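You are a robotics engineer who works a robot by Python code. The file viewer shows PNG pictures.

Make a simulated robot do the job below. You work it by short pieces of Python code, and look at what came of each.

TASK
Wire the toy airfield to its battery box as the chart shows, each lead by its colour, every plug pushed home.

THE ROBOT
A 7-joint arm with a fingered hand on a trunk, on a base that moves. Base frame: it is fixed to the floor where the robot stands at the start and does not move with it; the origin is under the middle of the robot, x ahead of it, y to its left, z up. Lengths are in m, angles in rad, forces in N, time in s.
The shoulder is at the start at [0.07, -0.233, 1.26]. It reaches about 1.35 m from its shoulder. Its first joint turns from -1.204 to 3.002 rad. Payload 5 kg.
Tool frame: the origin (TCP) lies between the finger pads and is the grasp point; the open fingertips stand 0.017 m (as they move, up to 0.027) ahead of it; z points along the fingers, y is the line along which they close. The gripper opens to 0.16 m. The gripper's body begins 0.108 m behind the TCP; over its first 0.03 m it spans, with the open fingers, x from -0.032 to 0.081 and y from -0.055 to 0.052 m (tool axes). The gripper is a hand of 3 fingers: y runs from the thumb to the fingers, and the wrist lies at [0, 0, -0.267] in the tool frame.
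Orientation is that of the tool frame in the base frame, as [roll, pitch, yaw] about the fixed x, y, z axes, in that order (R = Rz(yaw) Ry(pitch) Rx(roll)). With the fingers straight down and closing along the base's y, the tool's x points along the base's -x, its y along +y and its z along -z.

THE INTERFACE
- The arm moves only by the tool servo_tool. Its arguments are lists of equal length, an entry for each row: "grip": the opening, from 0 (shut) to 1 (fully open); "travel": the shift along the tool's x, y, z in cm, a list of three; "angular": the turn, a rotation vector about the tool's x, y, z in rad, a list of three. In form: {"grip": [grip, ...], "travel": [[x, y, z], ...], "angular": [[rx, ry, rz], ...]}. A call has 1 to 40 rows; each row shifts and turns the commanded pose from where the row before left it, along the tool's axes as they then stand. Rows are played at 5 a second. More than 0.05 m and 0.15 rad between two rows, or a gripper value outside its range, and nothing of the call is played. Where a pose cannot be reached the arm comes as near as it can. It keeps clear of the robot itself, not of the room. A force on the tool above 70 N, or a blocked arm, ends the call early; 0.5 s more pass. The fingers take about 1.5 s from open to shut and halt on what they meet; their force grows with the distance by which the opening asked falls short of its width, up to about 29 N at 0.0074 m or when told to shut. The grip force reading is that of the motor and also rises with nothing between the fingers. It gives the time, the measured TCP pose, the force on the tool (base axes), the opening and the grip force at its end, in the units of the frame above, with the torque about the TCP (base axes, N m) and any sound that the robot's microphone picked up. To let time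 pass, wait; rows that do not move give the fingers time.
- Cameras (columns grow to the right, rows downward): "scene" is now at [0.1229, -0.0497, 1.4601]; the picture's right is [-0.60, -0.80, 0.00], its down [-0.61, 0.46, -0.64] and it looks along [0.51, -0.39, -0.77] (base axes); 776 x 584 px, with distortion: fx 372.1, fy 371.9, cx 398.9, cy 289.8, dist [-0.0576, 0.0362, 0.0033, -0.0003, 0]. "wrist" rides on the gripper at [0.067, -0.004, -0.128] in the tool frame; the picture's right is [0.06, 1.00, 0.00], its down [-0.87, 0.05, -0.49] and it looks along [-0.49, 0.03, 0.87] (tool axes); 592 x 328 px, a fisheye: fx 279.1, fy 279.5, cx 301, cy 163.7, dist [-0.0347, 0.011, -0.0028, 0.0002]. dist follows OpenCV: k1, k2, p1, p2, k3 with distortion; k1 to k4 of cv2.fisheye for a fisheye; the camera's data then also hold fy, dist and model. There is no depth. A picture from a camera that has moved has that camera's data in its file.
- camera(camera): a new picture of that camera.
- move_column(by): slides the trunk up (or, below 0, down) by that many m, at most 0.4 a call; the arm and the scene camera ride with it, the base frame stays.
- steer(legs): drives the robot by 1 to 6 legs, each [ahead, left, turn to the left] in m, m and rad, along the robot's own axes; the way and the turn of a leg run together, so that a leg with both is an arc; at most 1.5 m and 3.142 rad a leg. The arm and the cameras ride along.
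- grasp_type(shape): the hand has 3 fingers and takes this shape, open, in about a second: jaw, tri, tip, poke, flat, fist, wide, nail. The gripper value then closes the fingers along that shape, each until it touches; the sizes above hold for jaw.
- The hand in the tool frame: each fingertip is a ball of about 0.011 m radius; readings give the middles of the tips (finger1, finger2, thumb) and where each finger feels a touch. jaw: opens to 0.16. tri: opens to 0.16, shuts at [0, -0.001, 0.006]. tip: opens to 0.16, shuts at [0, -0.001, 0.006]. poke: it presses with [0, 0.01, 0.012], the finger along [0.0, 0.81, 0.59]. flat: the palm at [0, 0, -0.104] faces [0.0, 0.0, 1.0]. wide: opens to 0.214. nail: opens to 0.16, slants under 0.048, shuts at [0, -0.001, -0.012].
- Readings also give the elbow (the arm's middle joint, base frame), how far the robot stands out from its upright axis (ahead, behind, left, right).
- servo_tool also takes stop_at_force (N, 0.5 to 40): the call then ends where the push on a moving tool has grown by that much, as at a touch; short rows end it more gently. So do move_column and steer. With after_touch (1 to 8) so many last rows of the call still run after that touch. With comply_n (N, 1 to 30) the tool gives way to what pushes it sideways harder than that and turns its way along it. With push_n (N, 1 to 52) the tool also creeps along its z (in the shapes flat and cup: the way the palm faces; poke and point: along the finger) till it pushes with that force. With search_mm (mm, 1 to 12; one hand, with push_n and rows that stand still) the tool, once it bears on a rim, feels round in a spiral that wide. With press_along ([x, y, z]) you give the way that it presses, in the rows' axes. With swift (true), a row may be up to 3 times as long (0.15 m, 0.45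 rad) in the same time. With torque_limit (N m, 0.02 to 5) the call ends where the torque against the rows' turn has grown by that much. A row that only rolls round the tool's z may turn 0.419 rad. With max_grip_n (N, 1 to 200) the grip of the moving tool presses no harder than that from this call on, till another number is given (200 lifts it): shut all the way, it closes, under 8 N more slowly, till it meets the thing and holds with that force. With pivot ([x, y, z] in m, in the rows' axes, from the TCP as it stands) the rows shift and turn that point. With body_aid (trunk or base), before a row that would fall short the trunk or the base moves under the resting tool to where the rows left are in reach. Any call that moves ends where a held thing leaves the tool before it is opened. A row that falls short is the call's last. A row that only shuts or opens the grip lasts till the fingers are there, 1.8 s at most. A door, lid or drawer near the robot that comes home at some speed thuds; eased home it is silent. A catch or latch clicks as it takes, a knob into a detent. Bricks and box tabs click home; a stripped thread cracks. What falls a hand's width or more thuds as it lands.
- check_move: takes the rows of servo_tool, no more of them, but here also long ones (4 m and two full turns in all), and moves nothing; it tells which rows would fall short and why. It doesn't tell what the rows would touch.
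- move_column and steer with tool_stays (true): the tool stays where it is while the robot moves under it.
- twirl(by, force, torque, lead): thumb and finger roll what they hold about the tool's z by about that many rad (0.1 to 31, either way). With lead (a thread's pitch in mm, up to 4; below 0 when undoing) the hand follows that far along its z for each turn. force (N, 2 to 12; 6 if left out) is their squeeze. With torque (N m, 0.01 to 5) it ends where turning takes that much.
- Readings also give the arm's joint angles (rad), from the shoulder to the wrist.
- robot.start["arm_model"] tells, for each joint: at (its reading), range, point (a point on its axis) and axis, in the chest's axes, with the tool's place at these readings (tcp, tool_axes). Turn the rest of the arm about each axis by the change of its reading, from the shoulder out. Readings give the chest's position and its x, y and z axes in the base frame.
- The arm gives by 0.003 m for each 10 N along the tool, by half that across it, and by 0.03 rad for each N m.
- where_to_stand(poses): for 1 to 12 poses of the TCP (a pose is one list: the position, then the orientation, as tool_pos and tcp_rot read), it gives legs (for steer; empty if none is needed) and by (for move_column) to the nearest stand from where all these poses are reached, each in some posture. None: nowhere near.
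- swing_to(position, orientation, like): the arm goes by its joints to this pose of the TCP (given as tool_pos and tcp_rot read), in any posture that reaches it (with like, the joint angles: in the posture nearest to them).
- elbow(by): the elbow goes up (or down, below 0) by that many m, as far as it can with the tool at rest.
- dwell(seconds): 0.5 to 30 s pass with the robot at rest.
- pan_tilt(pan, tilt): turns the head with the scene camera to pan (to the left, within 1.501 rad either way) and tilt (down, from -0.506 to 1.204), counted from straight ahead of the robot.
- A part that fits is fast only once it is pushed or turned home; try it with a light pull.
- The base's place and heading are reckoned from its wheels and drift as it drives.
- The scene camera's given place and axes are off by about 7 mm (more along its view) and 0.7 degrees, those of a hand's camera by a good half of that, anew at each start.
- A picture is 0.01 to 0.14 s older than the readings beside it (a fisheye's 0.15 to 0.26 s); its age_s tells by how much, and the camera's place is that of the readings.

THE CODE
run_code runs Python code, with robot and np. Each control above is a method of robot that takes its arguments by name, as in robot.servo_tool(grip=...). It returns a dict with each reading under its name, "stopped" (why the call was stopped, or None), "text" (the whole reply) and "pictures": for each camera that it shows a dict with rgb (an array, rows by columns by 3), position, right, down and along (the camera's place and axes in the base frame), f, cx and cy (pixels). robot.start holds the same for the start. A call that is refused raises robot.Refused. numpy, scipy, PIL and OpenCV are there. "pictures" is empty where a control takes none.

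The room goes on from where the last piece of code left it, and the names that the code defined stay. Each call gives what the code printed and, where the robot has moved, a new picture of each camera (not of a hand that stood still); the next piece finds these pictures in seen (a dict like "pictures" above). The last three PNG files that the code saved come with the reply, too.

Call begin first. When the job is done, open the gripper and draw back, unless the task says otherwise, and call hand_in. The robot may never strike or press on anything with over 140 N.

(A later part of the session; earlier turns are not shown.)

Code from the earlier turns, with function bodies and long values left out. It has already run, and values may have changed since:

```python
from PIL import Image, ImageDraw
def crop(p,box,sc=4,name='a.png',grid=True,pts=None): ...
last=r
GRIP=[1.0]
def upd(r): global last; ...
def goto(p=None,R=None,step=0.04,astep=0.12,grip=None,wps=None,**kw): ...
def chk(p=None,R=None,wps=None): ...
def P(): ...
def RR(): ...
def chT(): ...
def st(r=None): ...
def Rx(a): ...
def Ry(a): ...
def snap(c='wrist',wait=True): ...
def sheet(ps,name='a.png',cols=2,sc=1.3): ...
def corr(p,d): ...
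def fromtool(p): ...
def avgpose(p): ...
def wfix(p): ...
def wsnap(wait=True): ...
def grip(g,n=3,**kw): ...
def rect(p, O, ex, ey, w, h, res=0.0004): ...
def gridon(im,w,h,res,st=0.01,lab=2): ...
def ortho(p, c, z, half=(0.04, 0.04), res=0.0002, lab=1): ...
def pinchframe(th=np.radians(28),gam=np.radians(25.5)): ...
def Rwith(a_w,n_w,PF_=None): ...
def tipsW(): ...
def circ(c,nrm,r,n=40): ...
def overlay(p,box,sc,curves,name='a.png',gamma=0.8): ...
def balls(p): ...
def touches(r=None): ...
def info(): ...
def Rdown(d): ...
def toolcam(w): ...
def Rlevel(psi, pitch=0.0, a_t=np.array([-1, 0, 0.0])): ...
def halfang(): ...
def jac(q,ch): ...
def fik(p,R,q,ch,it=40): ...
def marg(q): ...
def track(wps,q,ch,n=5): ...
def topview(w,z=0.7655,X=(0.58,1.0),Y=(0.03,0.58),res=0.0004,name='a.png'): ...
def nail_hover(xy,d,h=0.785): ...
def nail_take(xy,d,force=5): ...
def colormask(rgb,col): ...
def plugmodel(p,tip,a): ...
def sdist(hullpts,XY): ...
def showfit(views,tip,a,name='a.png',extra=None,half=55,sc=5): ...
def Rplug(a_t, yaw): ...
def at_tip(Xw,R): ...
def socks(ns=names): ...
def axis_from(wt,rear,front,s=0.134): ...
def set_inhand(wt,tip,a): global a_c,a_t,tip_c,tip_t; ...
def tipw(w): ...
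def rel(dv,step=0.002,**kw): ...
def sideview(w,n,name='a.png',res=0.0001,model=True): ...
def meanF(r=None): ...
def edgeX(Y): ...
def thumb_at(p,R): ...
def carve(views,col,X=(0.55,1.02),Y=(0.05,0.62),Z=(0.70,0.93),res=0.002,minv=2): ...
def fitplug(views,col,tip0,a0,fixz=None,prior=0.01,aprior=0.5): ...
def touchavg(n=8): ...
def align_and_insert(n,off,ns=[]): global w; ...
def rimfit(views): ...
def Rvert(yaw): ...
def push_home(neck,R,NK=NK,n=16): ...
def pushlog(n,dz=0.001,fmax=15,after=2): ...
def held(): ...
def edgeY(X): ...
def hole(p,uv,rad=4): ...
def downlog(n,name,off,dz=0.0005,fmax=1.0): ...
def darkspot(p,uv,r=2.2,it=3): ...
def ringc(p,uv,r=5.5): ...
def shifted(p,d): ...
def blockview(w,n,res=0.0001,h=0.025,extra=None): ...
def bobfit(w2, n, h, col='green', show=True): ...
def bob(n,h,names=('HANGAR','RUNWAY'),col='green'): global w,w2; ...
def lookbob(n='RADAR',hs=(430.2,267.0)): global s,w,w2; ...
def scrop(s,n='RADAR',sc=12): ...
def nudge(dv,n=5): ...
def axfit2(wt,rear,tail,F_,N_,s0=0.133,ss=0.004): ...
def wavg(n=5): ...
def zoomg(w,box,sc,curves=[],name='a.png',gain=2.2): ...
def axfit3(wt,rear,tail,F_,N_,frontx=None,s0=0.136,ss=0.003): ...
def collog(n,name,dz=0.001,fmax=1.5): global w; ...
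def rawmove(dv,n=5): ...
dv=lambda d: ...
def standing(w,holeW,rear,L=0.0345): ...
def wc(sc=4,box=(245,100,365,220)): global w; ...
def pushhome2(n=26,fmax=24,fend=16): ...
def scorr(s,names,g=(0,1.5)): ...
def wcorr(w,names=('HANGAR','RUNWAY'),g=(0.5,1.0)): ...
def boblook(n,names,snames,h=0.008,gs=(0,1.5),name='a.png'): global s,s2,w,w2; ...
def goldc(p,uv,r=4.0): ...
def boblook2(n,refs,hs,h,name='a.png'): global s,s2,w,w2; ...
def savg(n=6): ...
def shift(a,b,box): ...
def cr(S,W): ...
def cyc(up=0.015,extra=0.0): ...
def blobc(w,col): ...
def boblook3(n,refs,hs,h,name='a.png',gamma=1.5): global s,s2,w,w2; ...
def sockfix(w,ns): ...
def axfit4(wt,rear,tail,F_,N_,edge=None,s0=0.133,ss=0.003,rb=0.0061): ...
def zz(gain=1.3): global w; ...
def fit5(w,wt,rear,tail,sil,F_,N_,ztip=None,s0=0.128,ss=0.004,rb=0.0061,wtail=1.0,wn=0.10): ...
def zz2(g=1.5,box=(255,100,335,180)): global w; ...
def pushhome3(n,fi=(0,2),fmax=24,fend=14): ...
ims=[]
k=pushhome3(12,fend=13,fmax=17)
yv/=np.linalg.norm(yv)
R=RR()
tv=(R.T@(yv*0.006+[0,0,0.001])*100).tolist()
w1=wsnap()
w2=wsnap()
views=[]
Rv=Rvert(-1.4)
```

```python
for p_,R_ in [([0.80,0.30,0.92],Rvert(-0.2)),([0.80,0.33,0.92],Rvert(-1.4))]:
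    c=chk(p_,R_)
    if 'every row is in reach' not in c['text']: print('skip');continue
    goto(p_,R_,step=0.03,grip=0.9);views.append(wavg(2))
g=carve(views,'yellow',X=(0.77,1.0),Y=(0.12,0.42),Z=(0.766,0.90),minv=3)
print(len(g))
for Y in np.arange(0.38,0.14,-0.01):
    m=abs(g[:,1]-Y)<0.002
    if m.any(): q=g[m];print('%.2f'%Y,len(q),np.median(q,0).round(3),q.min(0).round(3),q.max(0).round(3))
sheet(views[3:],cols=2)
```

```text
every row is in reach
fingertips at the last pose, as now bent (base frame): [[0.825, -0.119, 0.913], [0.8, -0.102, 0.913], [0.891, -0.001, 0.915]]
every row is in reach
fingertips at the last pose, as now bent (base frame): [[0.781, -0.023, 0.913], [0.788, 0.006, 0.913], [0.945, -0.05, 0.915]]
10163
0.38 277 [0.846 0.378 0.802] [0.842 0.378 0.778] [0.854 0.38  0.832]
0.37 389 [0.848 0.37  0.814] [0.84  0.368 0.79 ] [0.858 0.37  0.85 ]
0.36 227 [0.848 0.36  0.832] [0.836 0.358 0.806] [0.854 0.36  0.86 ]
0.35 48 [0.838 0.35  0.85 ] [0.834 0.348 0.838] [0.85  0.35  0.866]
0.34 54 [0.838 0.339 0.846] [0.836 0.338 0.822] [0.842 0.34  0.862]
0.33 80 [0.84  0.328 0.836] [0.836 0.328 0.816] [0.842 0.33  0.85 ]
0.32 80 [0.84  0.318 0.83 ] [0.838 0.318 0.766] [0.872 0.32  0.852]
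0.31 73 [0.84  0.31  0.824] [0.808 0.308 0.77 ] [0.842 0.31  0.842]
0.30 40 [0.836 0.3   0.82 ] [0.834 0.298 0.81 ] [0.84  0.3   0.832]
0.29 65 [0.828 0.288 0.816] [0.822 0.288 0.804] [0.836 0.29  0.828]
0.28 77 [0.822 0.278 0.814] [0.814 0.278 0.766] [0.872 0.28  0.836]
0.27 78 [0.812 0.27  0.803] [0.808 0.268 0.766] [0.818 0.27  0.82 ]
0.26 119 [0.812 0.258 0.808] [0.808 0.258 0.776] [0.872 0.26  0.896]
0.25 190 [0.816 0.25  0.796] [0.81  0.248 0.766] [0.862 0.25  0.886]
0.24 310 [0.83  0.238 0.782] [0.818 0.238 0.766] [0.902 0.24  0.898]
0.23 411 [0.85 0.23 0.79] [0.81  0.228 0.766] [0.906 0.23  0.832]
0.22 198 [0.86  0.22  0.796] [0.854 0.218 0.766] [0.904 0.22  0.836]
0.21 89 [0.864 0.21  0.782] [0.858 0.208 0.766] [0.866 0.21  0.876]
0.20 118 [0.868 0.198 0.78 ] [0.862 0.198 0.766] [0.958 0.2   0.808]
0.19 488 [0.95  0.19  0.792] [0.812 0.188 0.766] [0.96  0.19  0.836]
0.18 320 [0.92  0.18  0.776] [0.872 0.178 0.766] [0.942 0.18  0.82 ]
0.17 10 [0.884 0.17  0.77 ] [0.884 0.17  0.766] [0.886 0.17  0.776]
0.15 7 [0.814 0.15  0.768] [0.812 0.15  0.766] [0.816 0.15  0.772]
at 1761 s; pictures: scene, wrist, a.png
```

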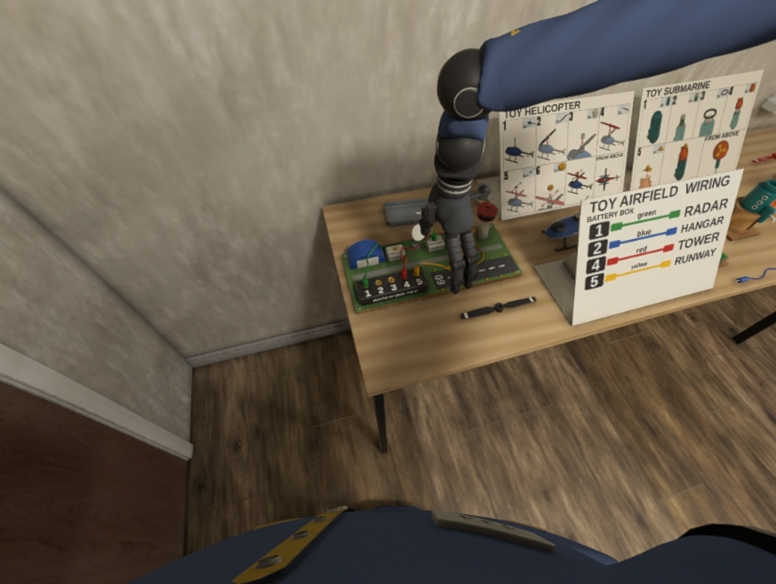

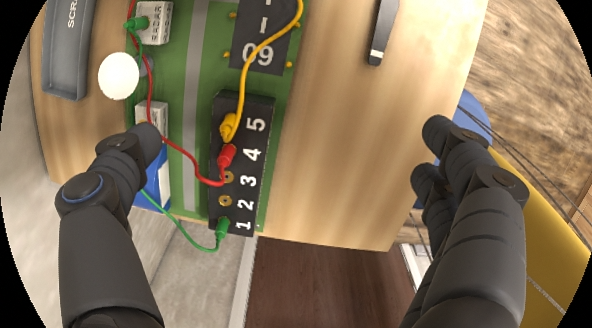

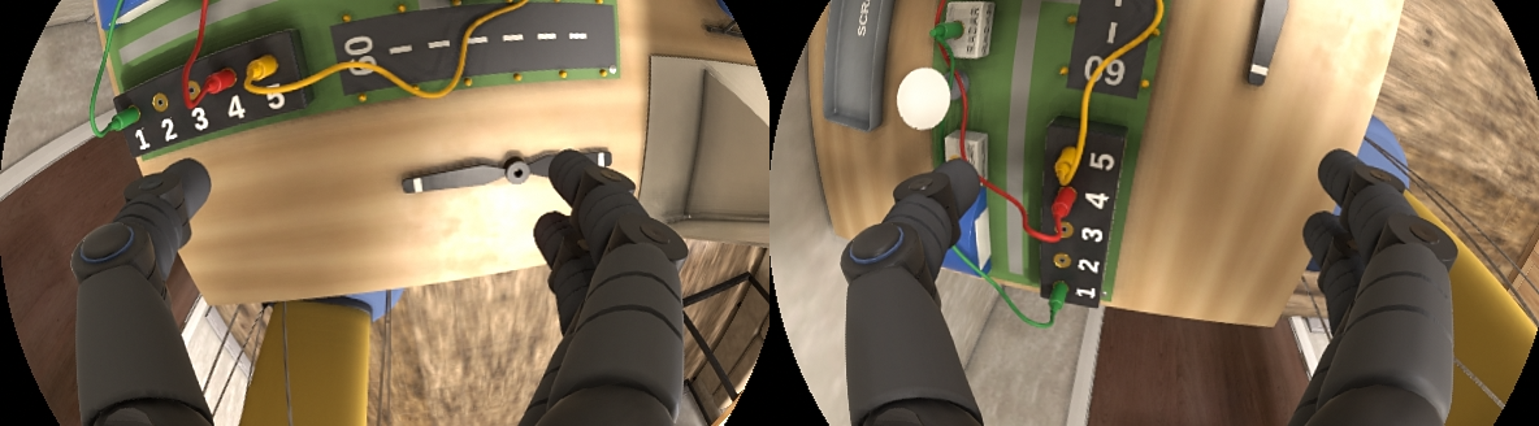

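```python
Rr=Rvert(-1.5)
print(last['shape'])
goto([0.838,0.306,0.90],Rr,step=0.03,grip=0.35)
goto([0.838,0.306,0.803],Rr,step=0.01,stop_at_force=3);info()
w1=wsnap()
grip(0.0,n=8,max_grip_n=5);info()
w2=wsnap();sheet([w1,w2])
```

```text
tip
t 1766.1 p [0.8397 0.3078 0.8013] F [ 0.4 -0.1  0.3] op 0.0553 gf 0.1 tips [[0.0155, 0.038, 0.006], [-0.015, 0.0379, 0.0069], [0.0, -0.0396, 0.0049]] touch None h [0.0356 0.0346 0.0361] {}
t 1770.2 p [0.8394 0.3075 0.8014] F [-1.1 -0.5 -0.1] op 0.0 gf 4.8 tips [[0.0153, 0.0069, 0.0049], [-0.0161, 0.006, 0.0056], [-0.0002, -0.0075, 0.0044]] touch None h [0.0366 0.0358 0.037 ] {}
at 1771 s; pictures: scene, wrist, a.png
```

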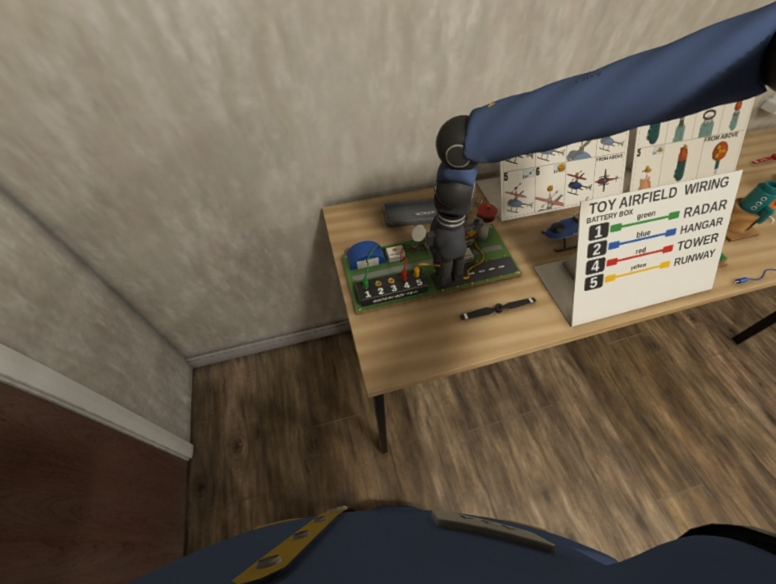

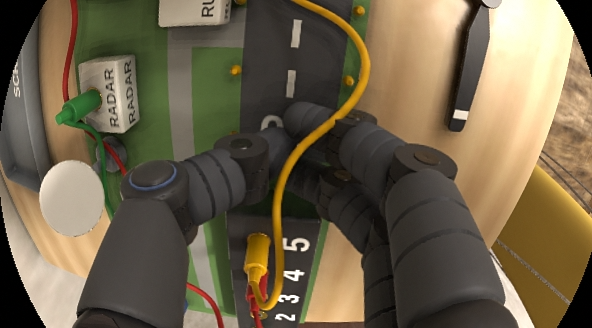

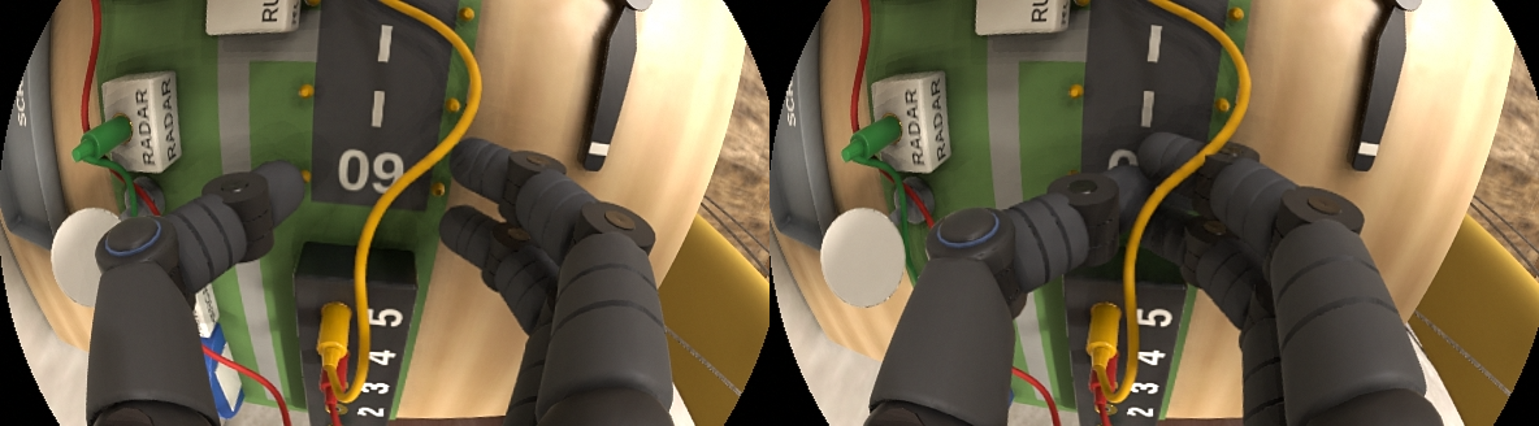

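```python
vs=[]
for p_ in [[0.845,0.28,0.85],[0.86,0.255,0.89],[0.875,0.24,0.93],[0.885,0.23,0.96]]:
    r=goto(p_,Rr,step=0.008,stop_at_force=2.0);print(P(),meanF(),r.get('touch'))
    vs.append(wsnap())
    if r['stopped']: break
sheet(vs)
s=savg(3);crop(s,(340,160,540,320),5,'b.png',grid=False)
```

```text
[0.8444 0.2773 0.8501] [ 0.1  0.5 -0.7] None
[0.8605 0.256  0.8899] [-0.2 -0.2  0.2] None
STOPPED: stopped in row 4: the force on the tool changed by as much as was asked; the commanded pose now lies on the row's line, as far along as the tool got
[0.867  0.2484 0.9098] [-1.1  1.4 -0.3] None
at 1779 s; pictures: scene, wrist, a.png, b.png
```

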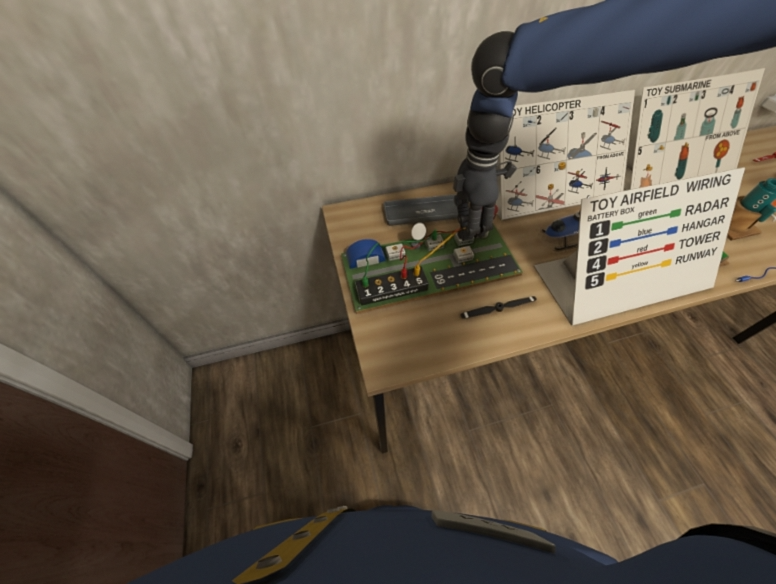

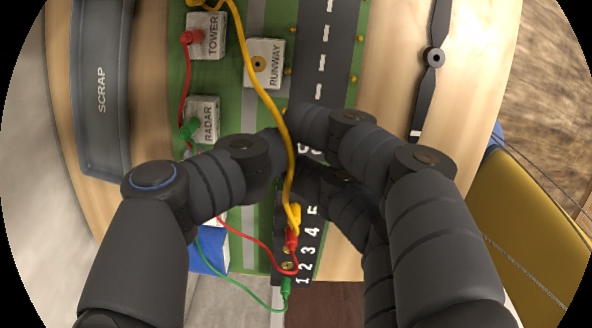

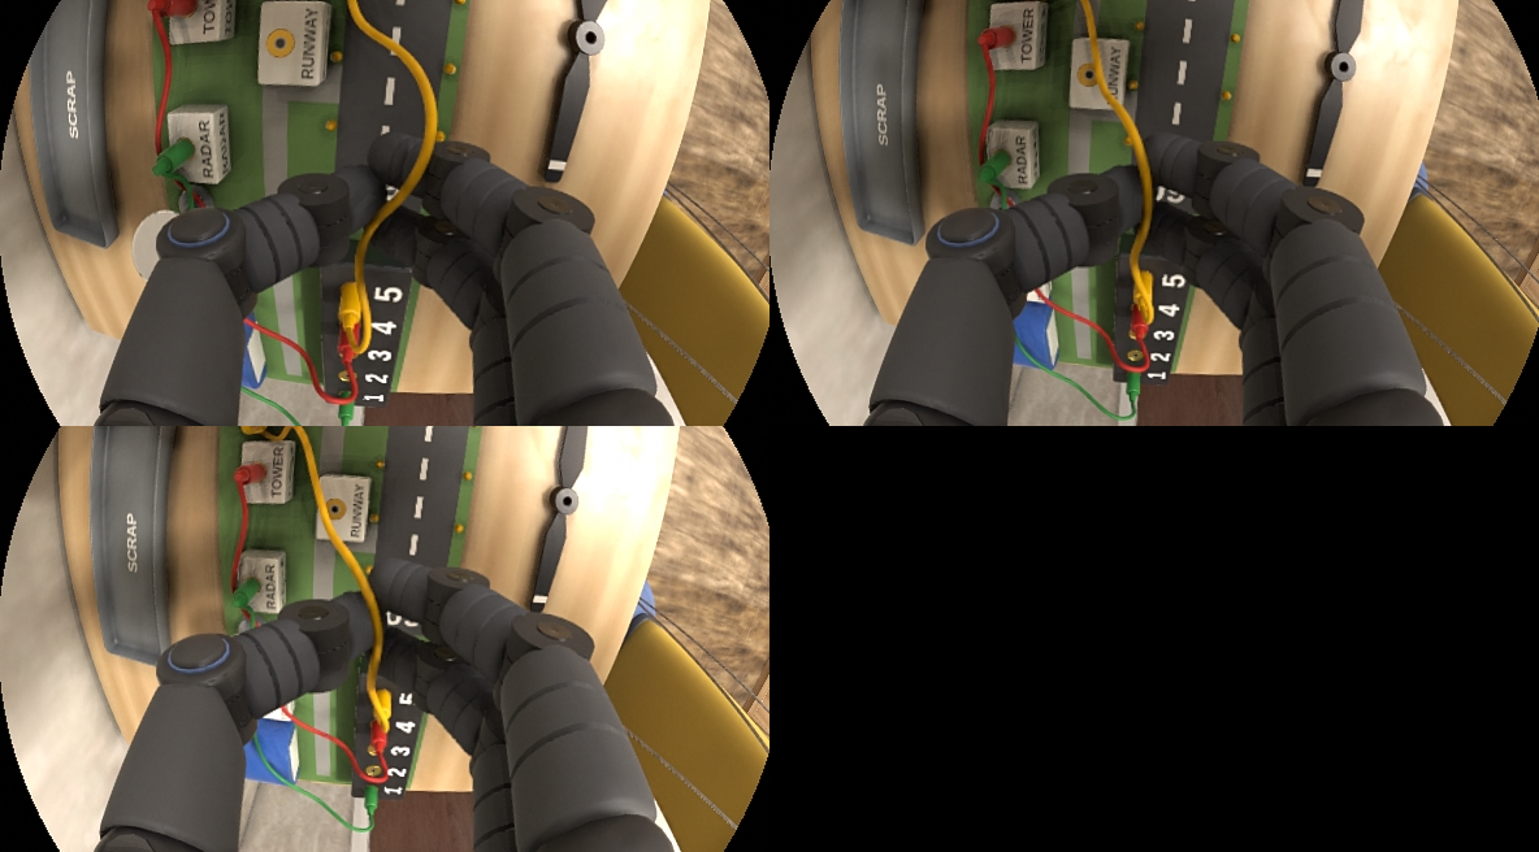

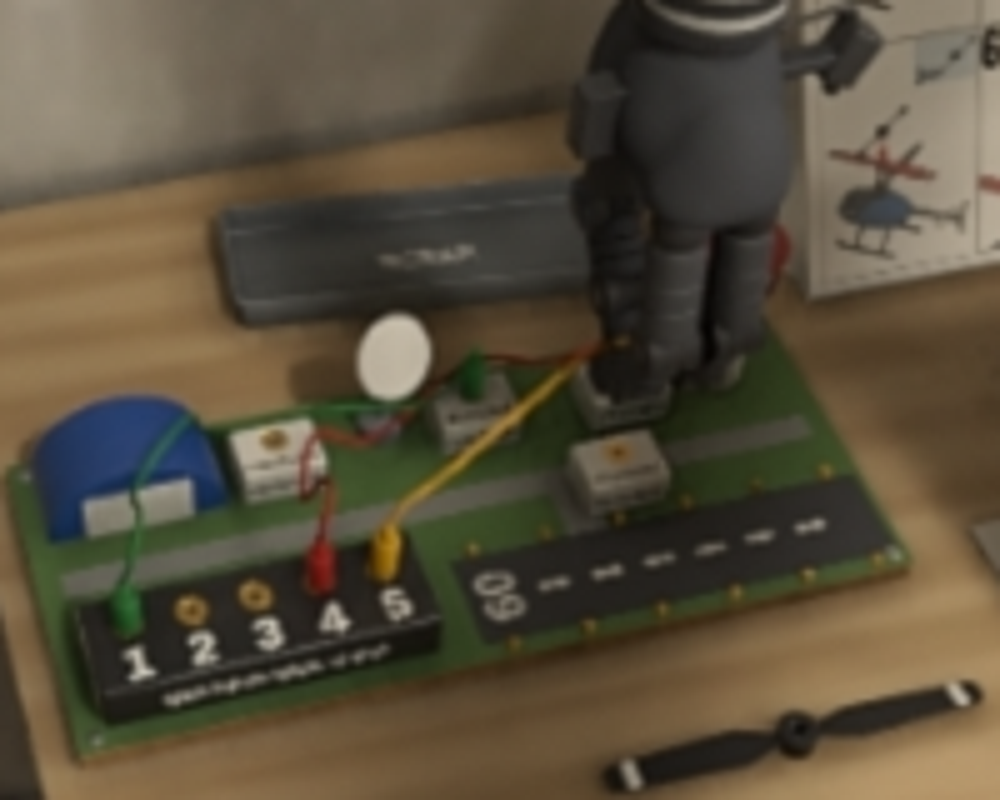

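```python
goto([0.86,0.29,0.915],Rr,step=0.01,stop_at_force=2.5);upd(robot.dwell(seconds=1));print(P(),meanF(),last.get('touch'))
w=wsnap();sheet([w],sc=2,cols=1)
s=savg(3);crop(s,(380,160,540,300),7,'b.png',grid=False)
```

```text
[0.8599 0.2891 0.9151] [-0.   0.   0.1] None
at 1783 s; pictures: scene, wrist, a.png, b.png
```

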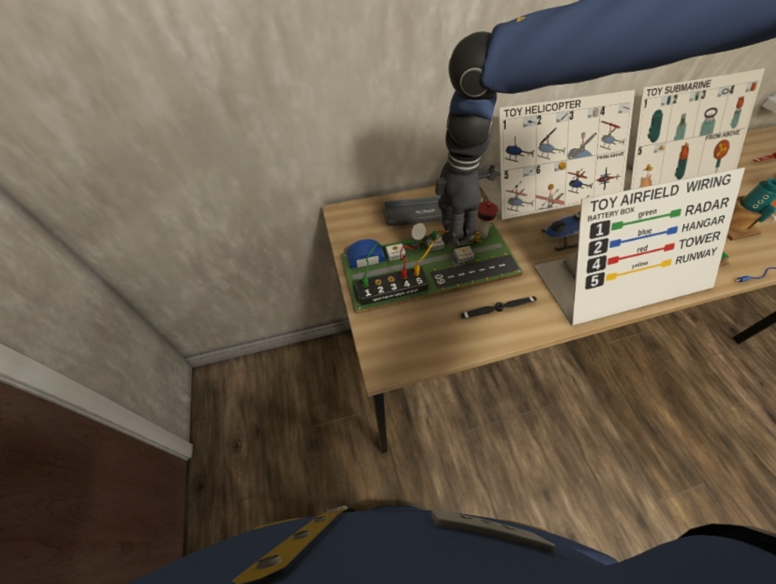

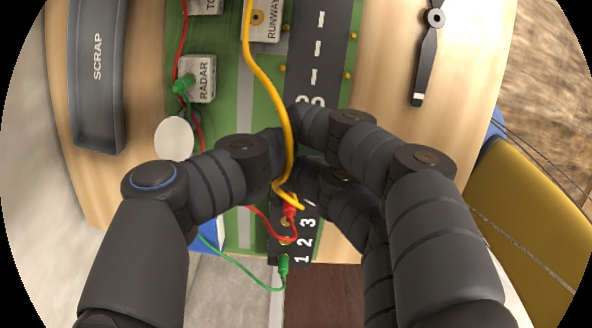

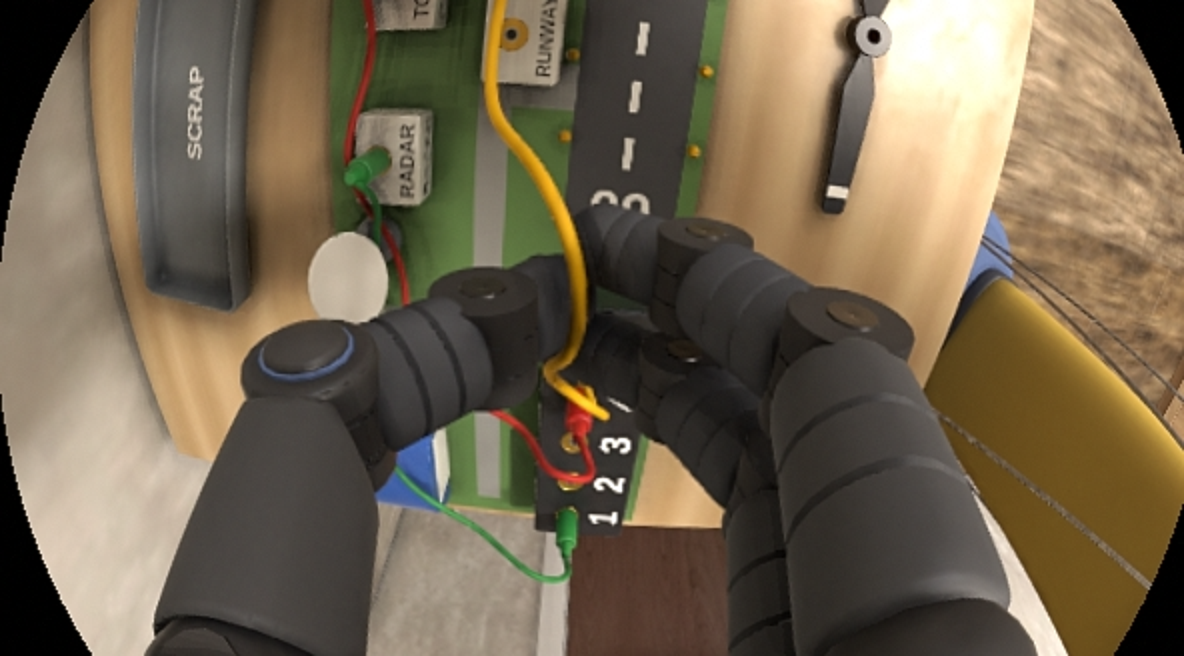

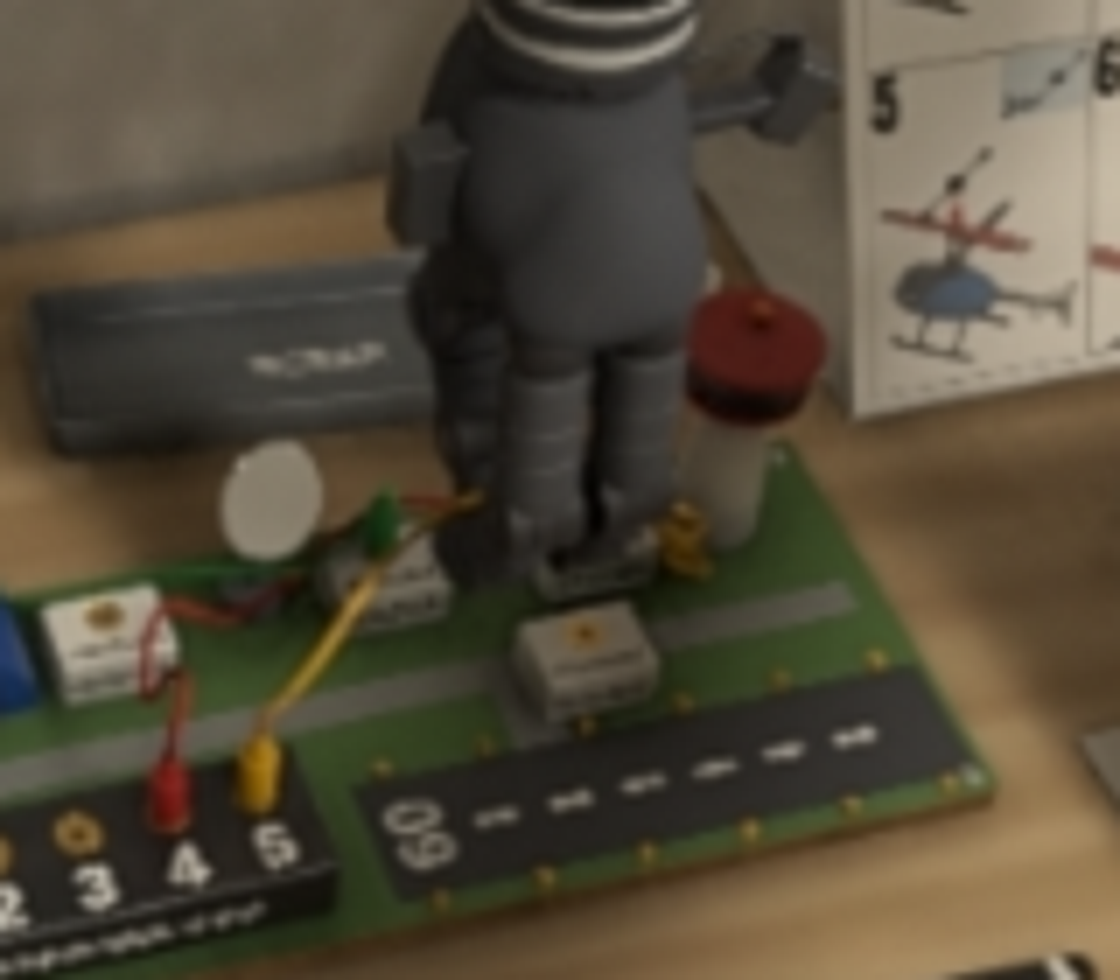

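```python
vs=[];ss_=[]
for p_ in [[0.82,0.26,0.885],[0.78,0.26,0.875],[0.745,0.28,0.875]]:
    r=goto(p_,Rr,step=0.008,stop_at_force=2.0);print(P(),meanF(),r.get('touch'))
    vs.append(wsnap());ss_.append(np.array(crop(savg(2),(380,190,540,330),4,'b.png',grid=False)))
    if r['stopped']: break
sheet(vs);Image.fromarray(np.hstack(ss_)).save('b.png')
```

```text
[0.8201 0.2609 0.8817] [ 0.3 -0.4  0.8] None
[0.7808 0.2602 0.8738] [ 1.1  0.2 -0.3] None
[0.7456 0.2792 0.8756] [0.9 1.6 0.1] None
at 1792 s; pictures: scene, wrist, a.png, b.png
```

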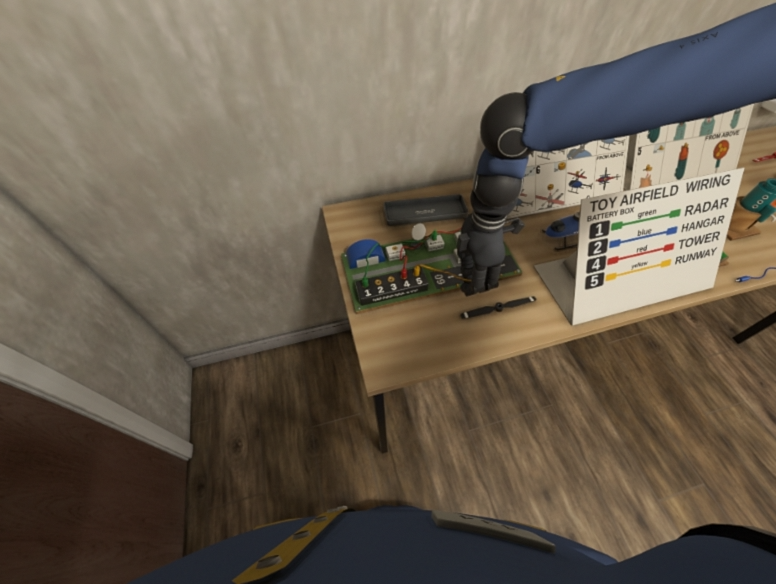

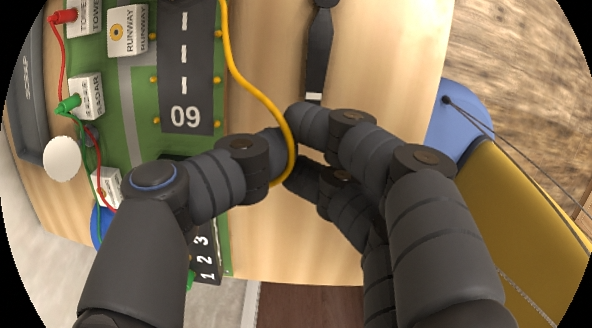

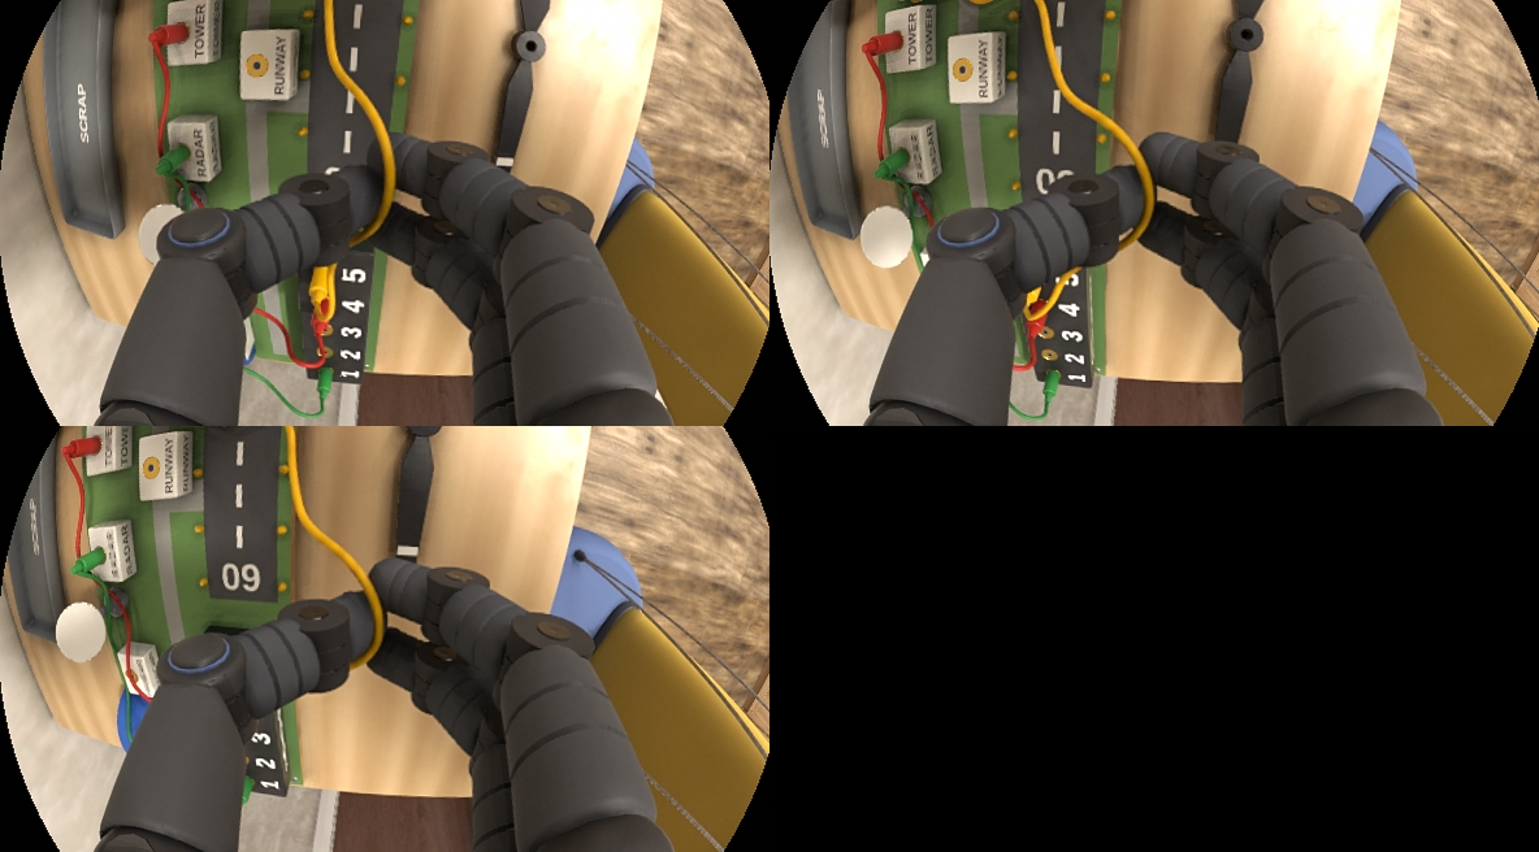

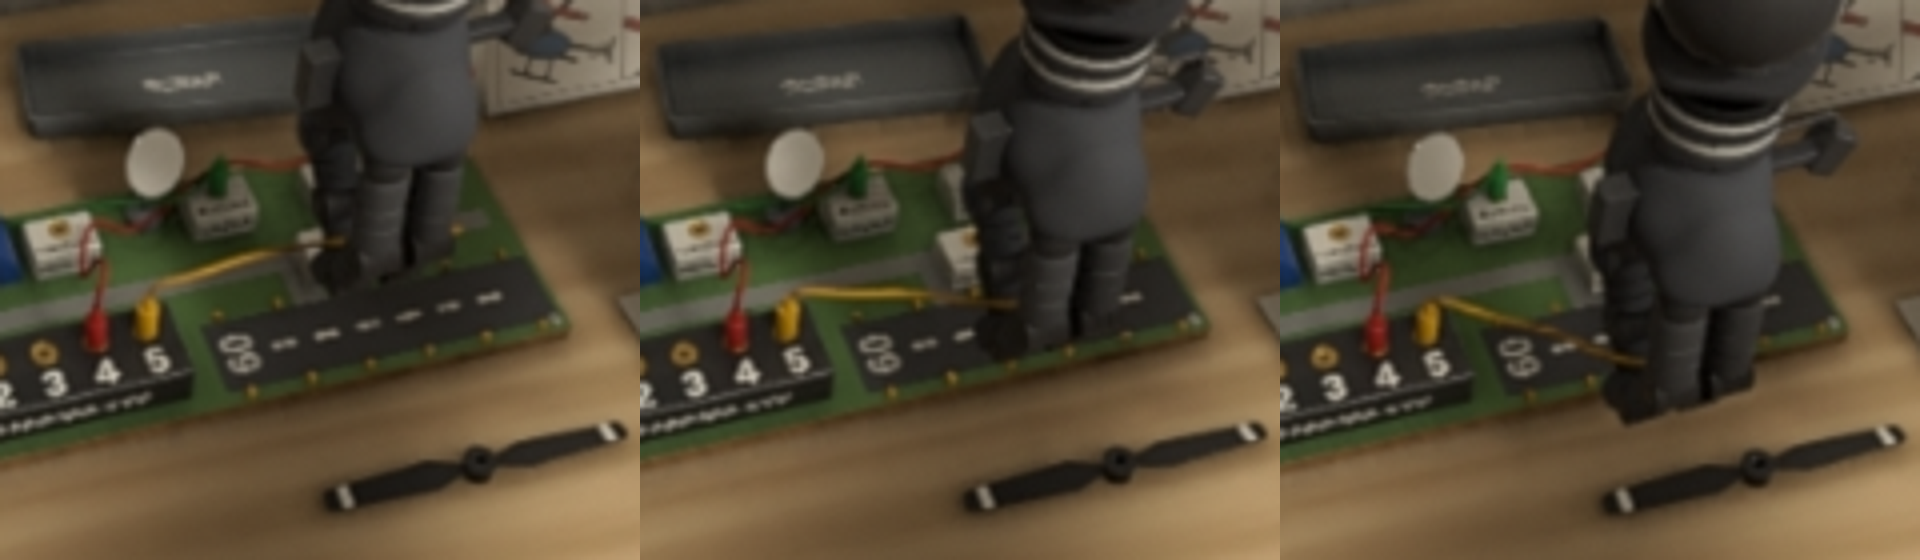

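```python
vs=[];ss_=[]
for p_ in [[0.715,0.33,0.86],[0.69,0.38,0.85],[0.66,0.41,0.845]]:
    r=goto(p_,Rr,step=0.008,stop_at_force=2.5);upd(robot.dwell(seconds=0.8));print(P(),meanF(),r.get('touch'))
    vs.append(wsnap());ss_.append(np.array(crop(savg(2),(380,210,540,350),4,'b.png',grid=False)))
    if r['stopped']: break
sheet(vs);Image.fromarray(np.hstack(ss_)).save('b.png')
```

```text
[0.7142 0.33   0.8605] [1.3 0.1 0.4] None
[0.6895 0.3788 0.85  ] [ 2.5 -0.5  0. ] None
STOPPED: stopped in row 6: the force on the tool changed by as much as was asked; the commanded pose now lies on the row's line, as far along as the tool got
[0.6688 0.402  0.8468] [ 1.8 -0.8 -0.1] None
at 1804 s; pictures: scene, wrist, a.png, b.png
```

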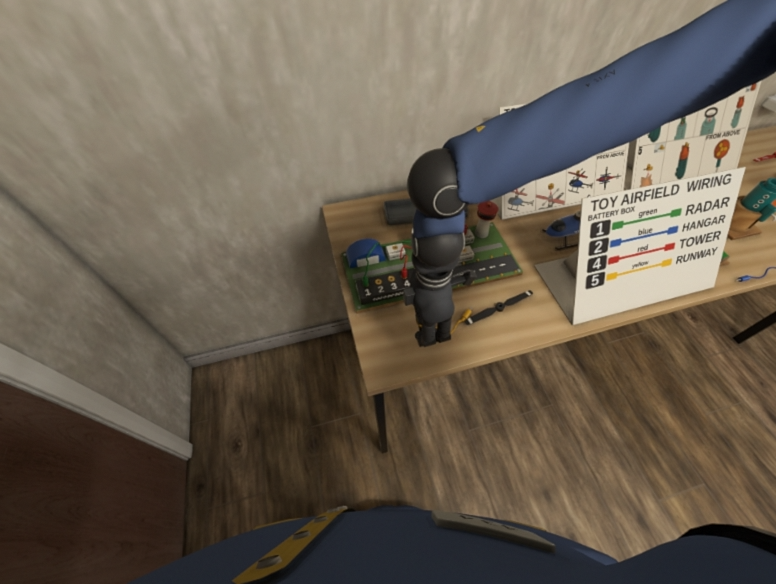

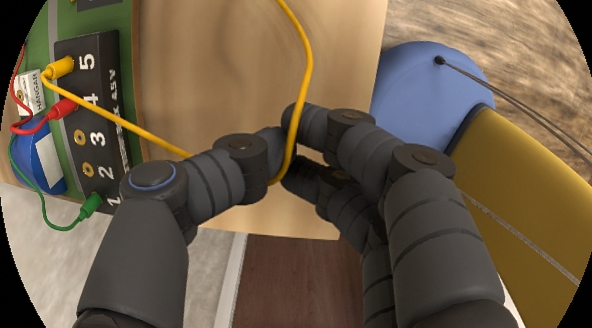

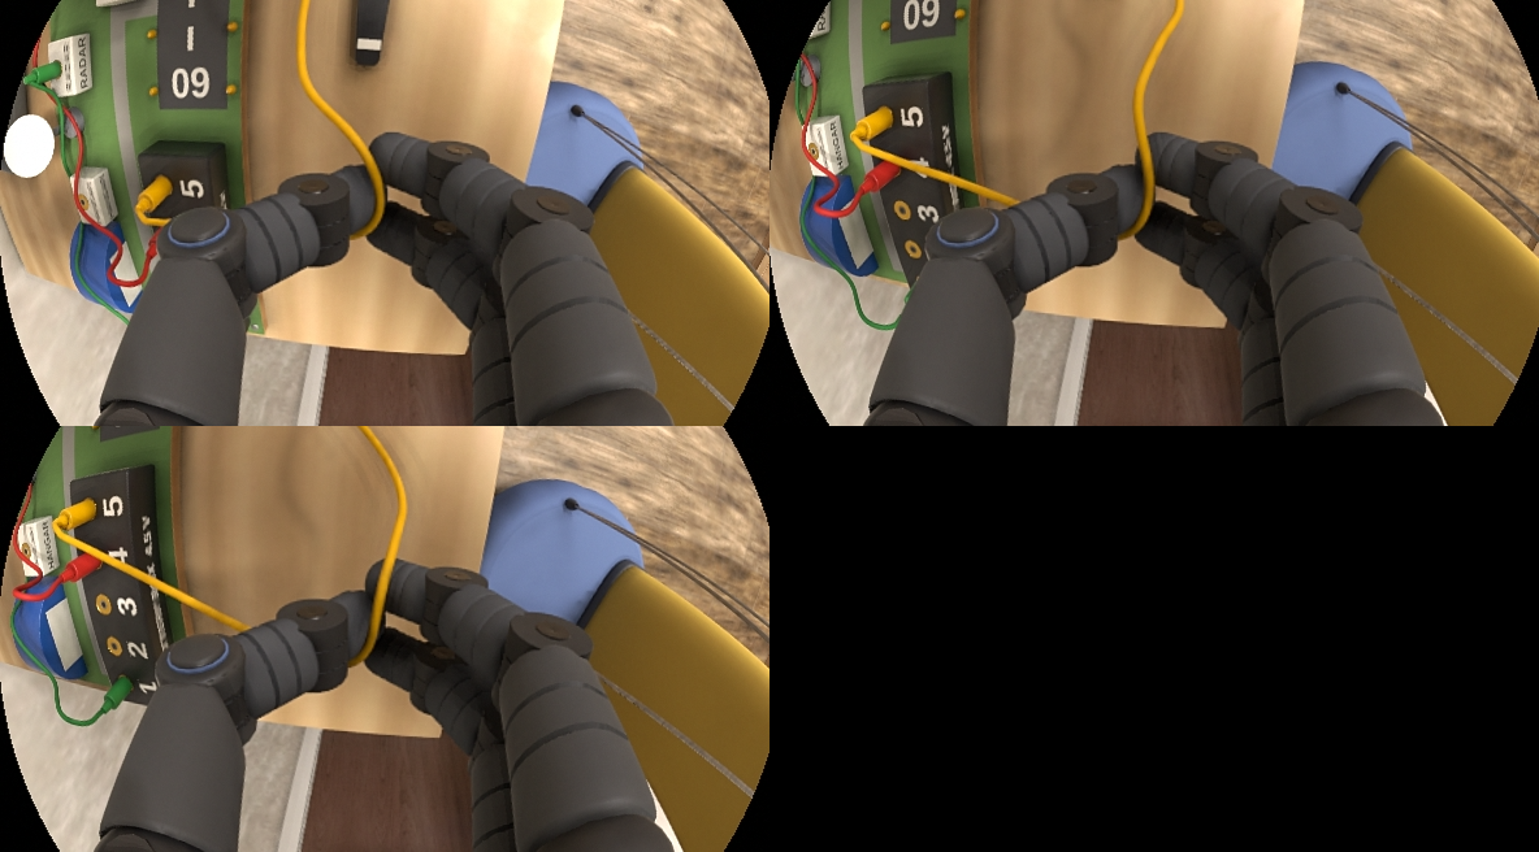

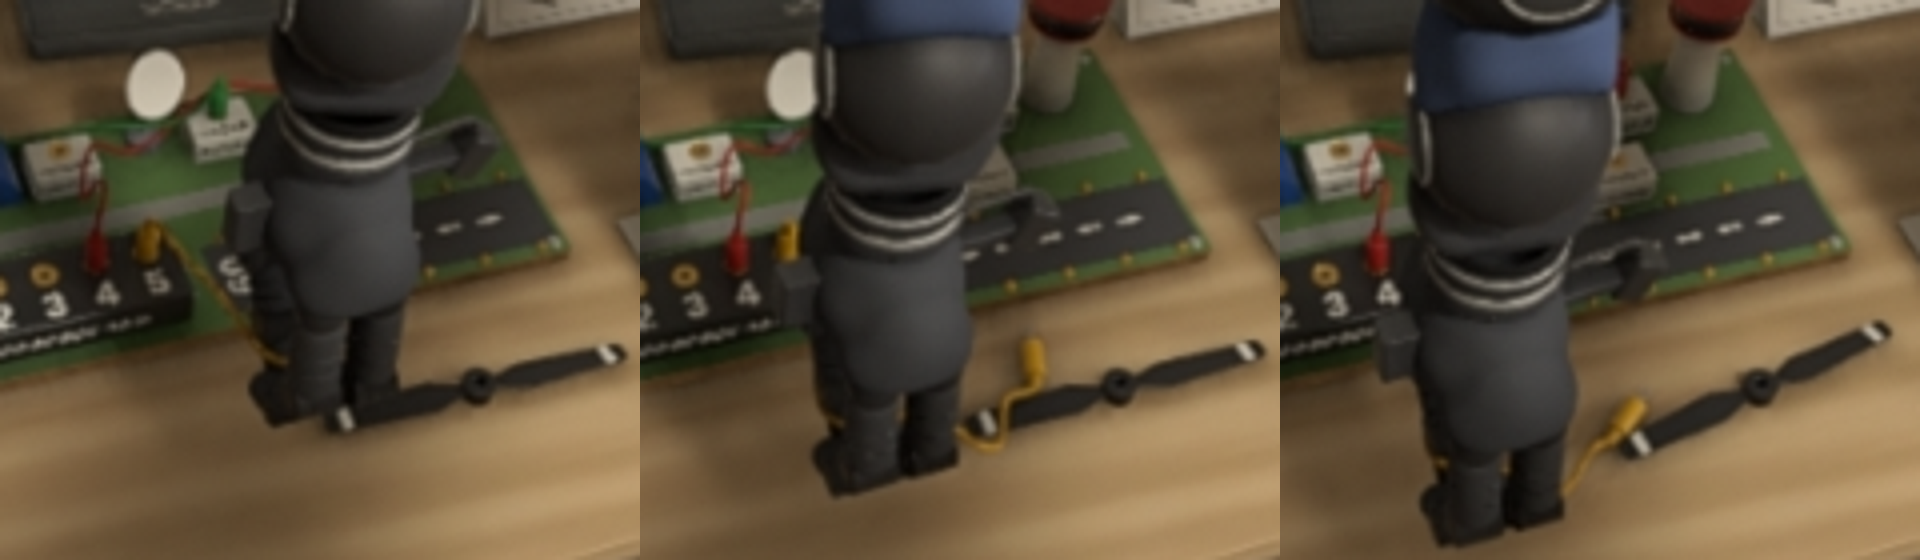

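```python
vs=[];ss_=[]
for p_ in [[0.715,0.41,0.875],[0.735,0.445,0.90],[0.735,0.475,0.915]]:
    r=goto(p_,Rr,step=0.008,stop_at_force=3.0);upd(robot.dwell(seconds=0.8));print(P(),meanF(),r.get('touch'))
    vs.append(wsnap());ss_.append(np.array(crop(savg(2),(380,220,540,360),4,'b.png',grid=False)))
    if r['stopped']: break
sheet(vs);Image.fromarray(np.hstack(ss_)).save('b.png')
```

```text
[0.7152 0.4135 0.8752] [-0.   0.4  0.2] None
[0.7345 0.4424 0.8989] [-0.  -0.3 -0.1] None
STOPPED: stopped in row 5: the force on the tool changed by as much as was asked; the commanded pose now lies on the row's line, as far along as the tool got
[0.7352 0.4632 0.9087] [ 1.  -1.3 -1.2] None
at 1815 s; pictures: scene, wrist, a.png, b.png
```

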